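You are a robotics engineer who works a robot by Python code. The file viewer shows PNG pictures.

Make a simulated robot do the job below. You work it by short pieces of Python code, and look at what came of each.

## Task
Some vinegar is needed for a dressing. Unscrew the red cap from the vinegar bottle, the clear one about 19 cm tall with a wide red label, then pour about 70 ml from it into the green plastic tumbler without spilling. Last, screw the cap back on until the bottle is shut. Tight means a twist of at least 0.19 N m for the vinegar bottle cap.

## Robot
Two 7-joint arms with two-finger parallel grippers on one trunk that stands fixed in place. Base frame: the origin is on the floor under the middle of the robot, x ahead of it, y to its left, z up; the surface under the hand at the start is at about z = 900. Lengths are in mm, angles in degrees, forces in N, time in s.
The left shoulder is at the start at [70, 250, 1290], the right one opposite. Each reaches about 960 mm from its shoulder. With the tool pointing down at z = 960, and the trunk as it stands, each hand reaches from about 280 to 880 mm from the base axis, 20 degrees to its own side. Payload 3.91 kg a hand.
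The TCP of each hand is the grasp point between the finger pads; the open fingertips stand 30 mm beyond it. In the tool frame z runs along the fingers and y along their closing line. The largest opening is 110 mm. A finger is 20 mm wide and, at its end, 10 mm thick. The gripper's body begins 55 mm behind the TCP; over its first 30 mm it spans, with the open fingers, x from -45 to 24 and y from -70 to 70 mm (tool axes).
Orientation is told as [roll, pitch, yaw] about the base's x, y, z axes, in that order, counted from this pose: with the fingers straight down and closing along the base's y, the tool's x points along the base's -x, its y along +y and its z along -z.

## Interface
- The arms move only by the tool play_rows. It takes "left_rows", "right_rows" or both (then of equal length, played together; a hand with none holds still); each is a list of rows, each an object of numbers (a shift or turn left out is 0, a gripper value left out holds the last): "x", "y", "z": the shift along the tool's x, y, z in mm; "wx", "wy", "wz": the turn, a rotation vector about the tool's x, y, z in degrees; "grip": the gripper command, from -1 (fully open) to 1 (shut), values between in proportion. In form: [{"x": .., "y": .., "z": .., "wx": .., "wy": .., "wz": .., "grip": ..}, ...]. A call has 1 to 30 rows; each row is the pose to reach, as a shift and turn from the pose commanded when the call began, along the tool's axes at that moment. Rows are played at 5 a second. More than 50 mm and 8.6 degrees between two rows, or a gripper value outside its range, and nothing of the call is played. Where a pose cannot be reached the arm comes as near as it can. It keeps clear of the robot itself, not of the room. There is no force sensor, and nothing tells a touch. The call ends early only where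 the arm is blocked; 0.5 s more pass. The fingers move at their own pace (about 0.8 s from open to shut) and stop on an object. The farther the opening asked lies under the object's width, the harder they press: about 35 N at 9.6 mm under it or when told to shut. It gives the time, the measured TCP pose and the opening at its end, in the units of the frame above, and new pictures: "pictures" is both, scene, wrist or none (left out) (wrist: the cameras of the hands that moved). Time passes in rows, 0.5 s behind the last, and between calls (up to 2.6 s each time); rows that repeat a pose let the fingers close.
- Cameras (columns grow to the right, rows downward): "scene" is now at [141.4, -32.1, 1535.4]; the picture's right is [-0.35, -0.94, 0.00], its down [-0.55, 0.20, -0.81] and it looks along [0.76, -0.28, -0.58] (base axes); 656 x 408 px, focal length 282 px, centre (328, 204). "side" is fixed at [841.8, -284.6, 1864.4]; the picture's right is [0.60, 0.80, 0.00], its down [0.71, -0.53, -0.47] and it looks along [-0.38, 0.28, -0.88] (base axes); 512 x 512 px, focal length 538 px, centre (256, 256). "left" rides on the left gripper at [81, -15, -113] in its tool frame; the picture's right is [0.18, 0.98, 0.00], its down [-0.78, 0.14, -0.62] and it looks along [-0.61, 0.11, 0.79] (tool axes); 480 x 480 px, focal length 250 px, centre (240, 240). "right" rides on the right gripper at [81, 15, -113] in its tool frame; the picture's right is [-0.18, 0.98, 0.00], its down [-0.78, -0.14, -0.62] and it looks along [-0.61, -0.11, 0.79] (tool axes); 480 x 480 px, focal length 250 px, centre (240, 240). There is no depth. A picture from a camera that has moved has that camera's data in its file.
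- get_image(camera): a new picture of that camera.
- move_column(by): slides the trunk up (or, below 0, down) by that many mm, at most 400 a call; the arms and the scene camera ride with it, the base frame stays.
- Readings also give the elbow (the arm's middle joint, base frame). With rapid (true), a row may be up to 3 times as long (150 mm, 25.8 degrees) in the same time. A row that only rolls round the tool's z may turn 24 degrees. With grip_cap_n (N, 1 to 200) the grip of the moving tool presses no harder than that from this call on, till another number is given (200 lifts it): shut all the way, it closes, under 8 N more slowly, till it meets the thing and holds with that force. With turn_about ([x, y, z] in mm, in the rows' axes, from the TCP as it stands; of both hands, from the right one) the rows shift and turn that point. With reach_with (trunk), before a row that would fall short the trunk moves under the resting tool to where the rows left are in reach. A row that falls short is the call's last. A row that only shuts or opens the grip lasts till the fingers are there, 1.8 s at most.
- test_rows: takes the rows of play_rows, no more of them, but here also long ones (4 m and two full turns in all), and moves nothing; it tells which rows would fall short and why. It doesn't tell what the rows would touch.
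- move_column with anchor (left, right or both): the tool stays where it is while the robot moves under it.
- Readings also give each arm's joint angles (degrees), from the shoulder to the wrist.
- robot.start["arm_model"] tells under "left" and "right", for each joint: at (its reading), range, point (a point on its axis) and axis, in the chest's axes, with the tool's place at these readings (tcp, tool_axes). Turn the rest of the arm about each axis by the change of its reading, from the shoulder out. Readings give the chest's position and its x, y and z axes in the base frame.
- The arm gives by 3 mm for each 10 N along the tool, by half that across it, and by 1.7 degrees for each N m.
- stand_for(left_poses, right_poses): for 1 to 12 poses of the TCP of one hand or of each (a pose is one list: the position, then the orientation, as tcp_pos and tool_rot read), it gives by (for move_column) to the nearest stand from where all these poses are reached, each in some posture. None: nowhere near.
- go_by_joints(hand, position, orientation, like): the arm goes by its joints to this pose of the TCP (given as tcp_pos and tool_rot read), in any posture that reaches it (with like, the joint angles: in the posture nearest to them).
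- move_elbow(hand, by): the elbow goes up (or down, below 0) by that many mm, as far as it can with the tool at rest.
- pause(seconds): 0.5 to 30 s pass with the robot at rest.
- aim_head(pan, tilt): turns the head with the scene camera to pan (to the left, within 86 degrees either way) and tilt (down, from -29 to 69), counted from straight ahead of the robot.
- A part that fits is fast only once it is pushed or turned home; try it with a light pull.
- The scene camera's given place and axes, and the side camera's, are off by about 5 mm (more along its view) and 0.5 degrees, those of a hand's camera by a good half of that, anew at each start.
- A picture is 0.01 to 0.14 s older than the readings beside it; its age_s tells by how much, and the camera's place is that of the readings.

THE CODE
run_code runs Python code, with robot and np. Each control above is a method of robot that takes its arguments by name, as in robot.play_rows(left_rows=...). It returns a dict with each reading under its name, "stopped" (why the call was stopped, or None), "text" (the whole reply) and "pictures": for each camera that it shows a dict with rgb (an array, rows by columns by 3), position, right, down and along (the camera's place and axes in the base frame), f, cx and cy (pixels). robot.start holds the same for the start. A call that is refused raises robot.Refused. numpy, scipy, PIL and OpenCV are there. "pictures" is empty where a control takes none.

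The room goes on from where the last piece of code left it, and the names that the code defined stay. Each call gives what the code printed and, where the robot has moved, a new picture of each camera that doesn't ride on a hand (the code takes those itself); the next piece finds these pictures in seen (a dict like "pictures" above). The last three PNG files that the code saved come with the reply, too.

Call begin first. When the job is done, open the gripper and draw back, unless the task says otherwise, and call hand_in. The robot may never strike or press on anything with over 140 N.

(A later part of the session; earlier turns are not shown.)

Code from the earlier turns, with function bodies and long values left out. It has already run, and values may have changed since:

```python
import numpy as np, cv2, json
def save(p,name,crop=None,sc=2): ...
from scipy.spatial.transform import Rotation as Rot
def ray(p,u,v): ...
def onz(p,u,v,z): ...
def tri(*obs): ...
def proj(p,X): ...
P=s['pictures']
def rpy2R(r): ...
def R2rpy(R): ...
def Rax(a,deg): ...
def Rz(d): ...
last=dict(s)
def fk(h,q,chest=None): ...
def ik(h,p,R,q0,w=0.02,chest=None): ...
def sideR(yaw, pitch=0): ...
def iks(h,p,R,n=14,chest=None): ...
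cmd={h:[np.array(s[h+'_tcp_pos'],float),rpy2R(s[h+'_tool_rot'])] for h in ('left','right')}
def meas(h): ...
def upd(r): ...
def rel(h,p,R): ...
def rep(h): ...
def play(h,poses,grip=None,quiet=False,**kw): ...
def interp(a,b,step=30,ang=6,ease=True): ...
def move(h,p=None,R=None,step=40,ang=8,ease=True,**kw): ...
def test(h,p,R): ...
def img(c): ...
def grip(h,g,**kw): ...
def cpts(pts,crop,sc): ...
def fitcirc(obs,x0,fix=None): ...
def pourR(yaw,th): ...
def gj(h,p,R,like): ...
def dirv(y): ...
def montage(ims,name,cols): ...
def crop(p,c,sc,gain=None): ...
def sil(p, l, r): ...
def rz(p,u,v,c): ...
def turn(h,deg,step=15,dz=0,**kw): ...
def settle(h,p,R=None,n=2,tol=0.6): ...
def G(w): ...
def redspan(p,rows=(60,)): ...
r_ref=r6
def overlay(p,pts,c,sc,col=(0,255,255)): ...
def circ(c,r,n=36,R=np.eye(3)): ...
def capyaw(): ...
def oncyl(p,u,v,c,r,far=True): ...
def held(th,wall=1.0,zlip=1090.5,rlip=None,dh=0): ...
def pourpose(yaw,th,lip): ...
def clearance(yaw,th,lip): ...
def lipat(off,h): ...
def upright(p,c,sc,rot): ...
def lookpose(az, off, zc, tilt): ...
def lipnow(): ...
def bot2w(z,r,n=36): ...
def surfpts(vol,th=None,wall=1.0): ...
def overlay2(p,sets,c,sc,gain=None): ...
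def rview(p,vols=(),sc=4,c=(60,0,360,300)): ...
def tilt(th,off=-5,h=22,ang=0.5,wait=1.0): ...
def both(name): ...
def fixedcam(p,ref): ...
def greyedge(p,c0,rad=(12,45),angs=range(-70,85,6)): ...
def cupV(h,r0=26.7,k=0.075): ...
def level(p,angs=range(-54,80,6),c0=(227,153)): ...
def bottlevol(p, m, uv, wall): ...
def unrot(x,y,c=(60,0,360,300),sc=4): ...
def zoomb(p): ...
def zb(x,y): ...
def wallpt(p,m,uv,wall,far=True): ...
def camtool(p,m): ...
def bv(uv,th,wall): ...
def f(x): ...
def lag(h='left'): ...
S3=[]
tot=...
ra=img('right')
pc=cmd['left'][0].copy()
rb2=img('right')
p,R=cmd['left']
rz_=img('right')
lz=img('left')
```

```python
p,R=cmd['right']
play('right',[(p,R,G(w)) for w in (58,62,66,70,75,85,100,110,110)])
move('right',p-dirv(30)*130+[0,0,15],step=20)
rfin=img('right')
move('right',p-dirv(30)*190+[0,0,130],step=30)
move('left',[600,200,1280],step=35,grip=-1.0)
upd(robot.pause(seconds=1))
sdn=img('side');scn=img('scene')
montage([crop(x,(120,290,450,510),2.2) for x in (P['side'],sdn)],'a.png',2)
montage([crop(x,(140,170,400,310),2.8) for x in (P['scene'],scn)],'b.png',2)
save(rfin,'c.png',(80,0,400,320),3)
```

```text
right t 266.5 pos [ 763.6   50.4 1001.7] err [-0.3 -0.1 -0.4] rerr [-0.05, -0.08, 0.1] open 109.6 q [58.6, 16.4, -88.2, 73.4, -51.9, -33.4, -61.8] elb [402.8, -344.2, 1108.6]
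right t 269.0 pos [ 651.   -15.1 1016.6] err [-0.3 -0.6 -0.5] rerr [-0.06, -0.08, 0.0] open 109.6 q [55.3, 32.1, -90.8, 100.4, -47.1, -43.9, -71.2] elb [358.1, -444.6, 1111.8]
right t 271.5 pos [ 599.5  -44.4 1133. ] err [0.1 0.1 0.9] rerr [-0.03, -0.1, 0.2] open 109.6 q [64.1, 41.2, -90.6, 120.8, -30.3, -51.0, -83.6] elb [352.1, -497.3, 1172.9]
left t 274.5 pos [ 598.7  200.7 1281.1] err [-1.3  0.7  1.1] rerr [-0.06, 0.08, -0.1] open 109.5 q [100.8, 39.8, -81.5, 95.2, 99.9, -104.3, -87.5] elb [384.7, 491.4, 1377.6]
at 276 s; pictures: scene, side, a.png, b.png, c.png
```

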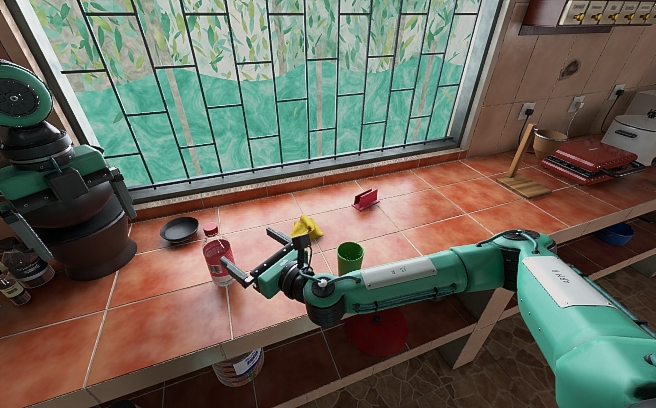

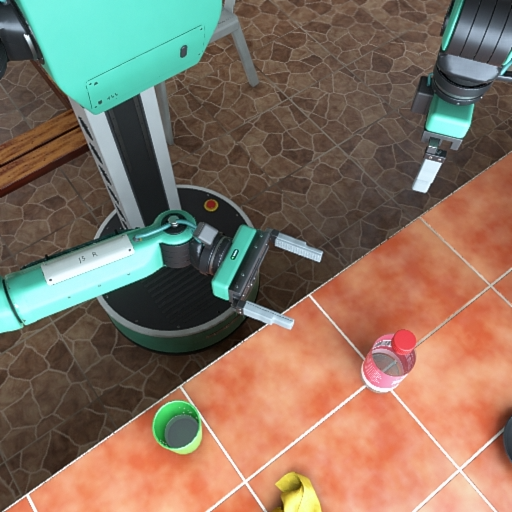

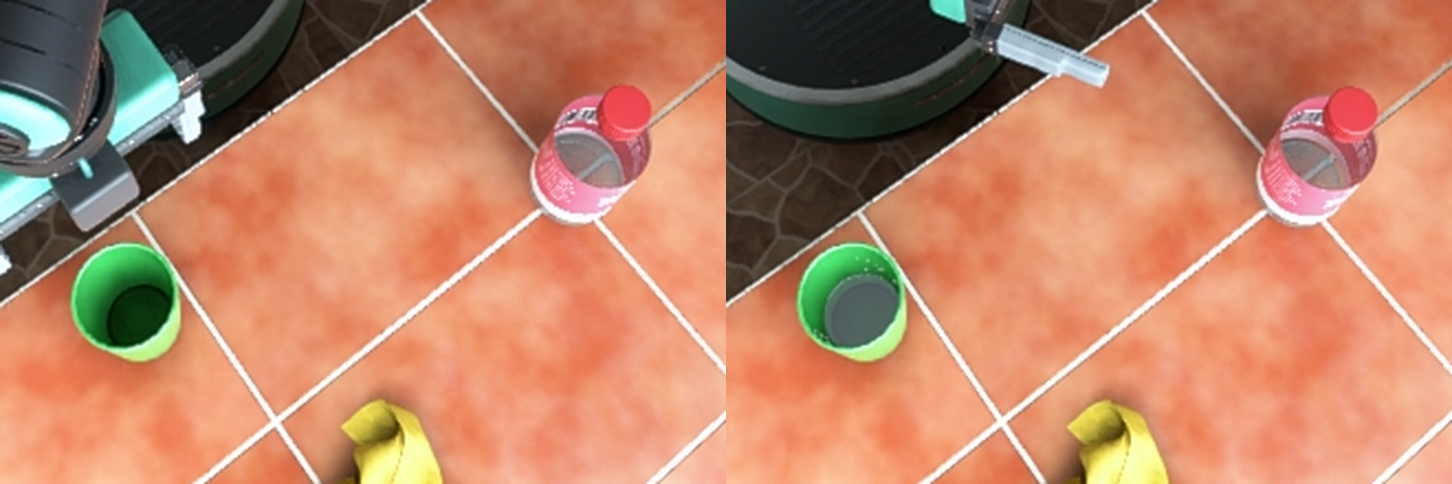

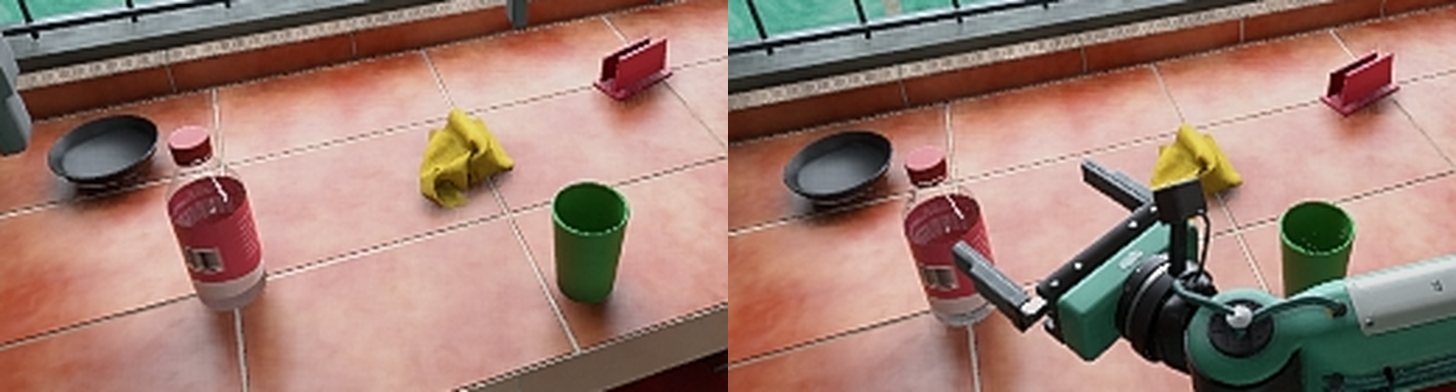

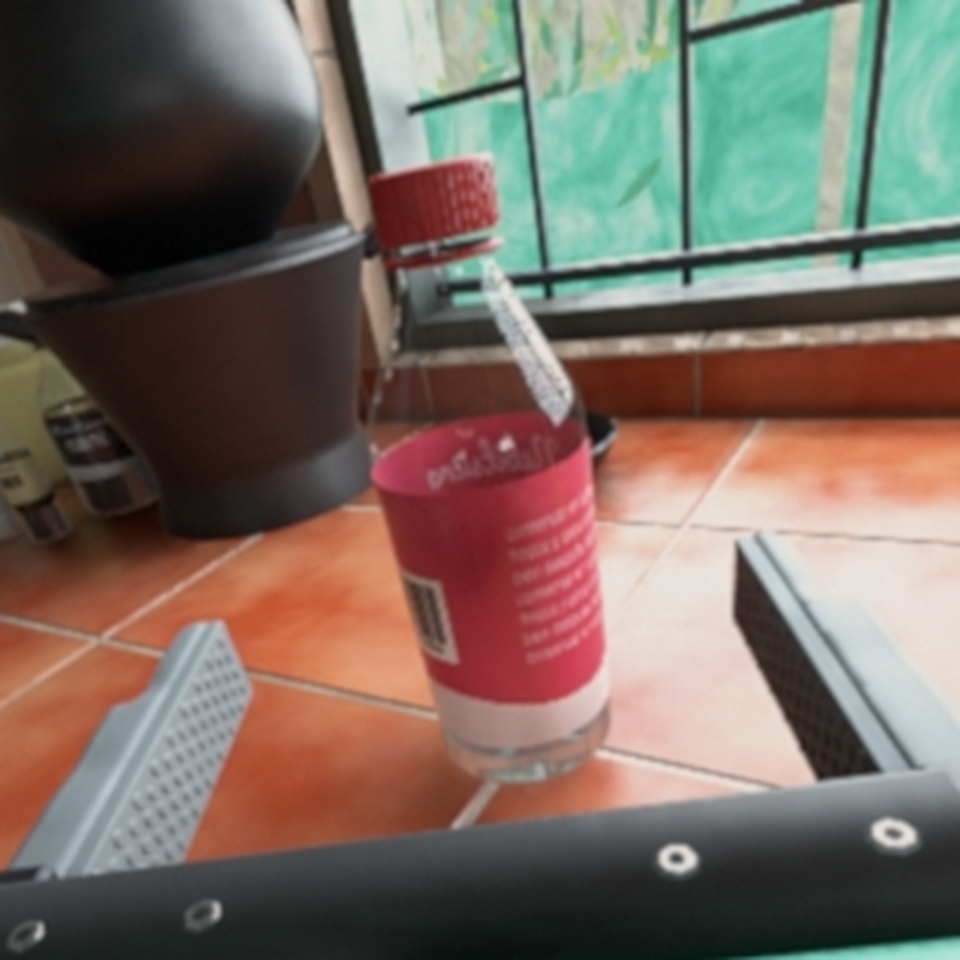

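Request:
hand_in()

```text
Handed in.
```

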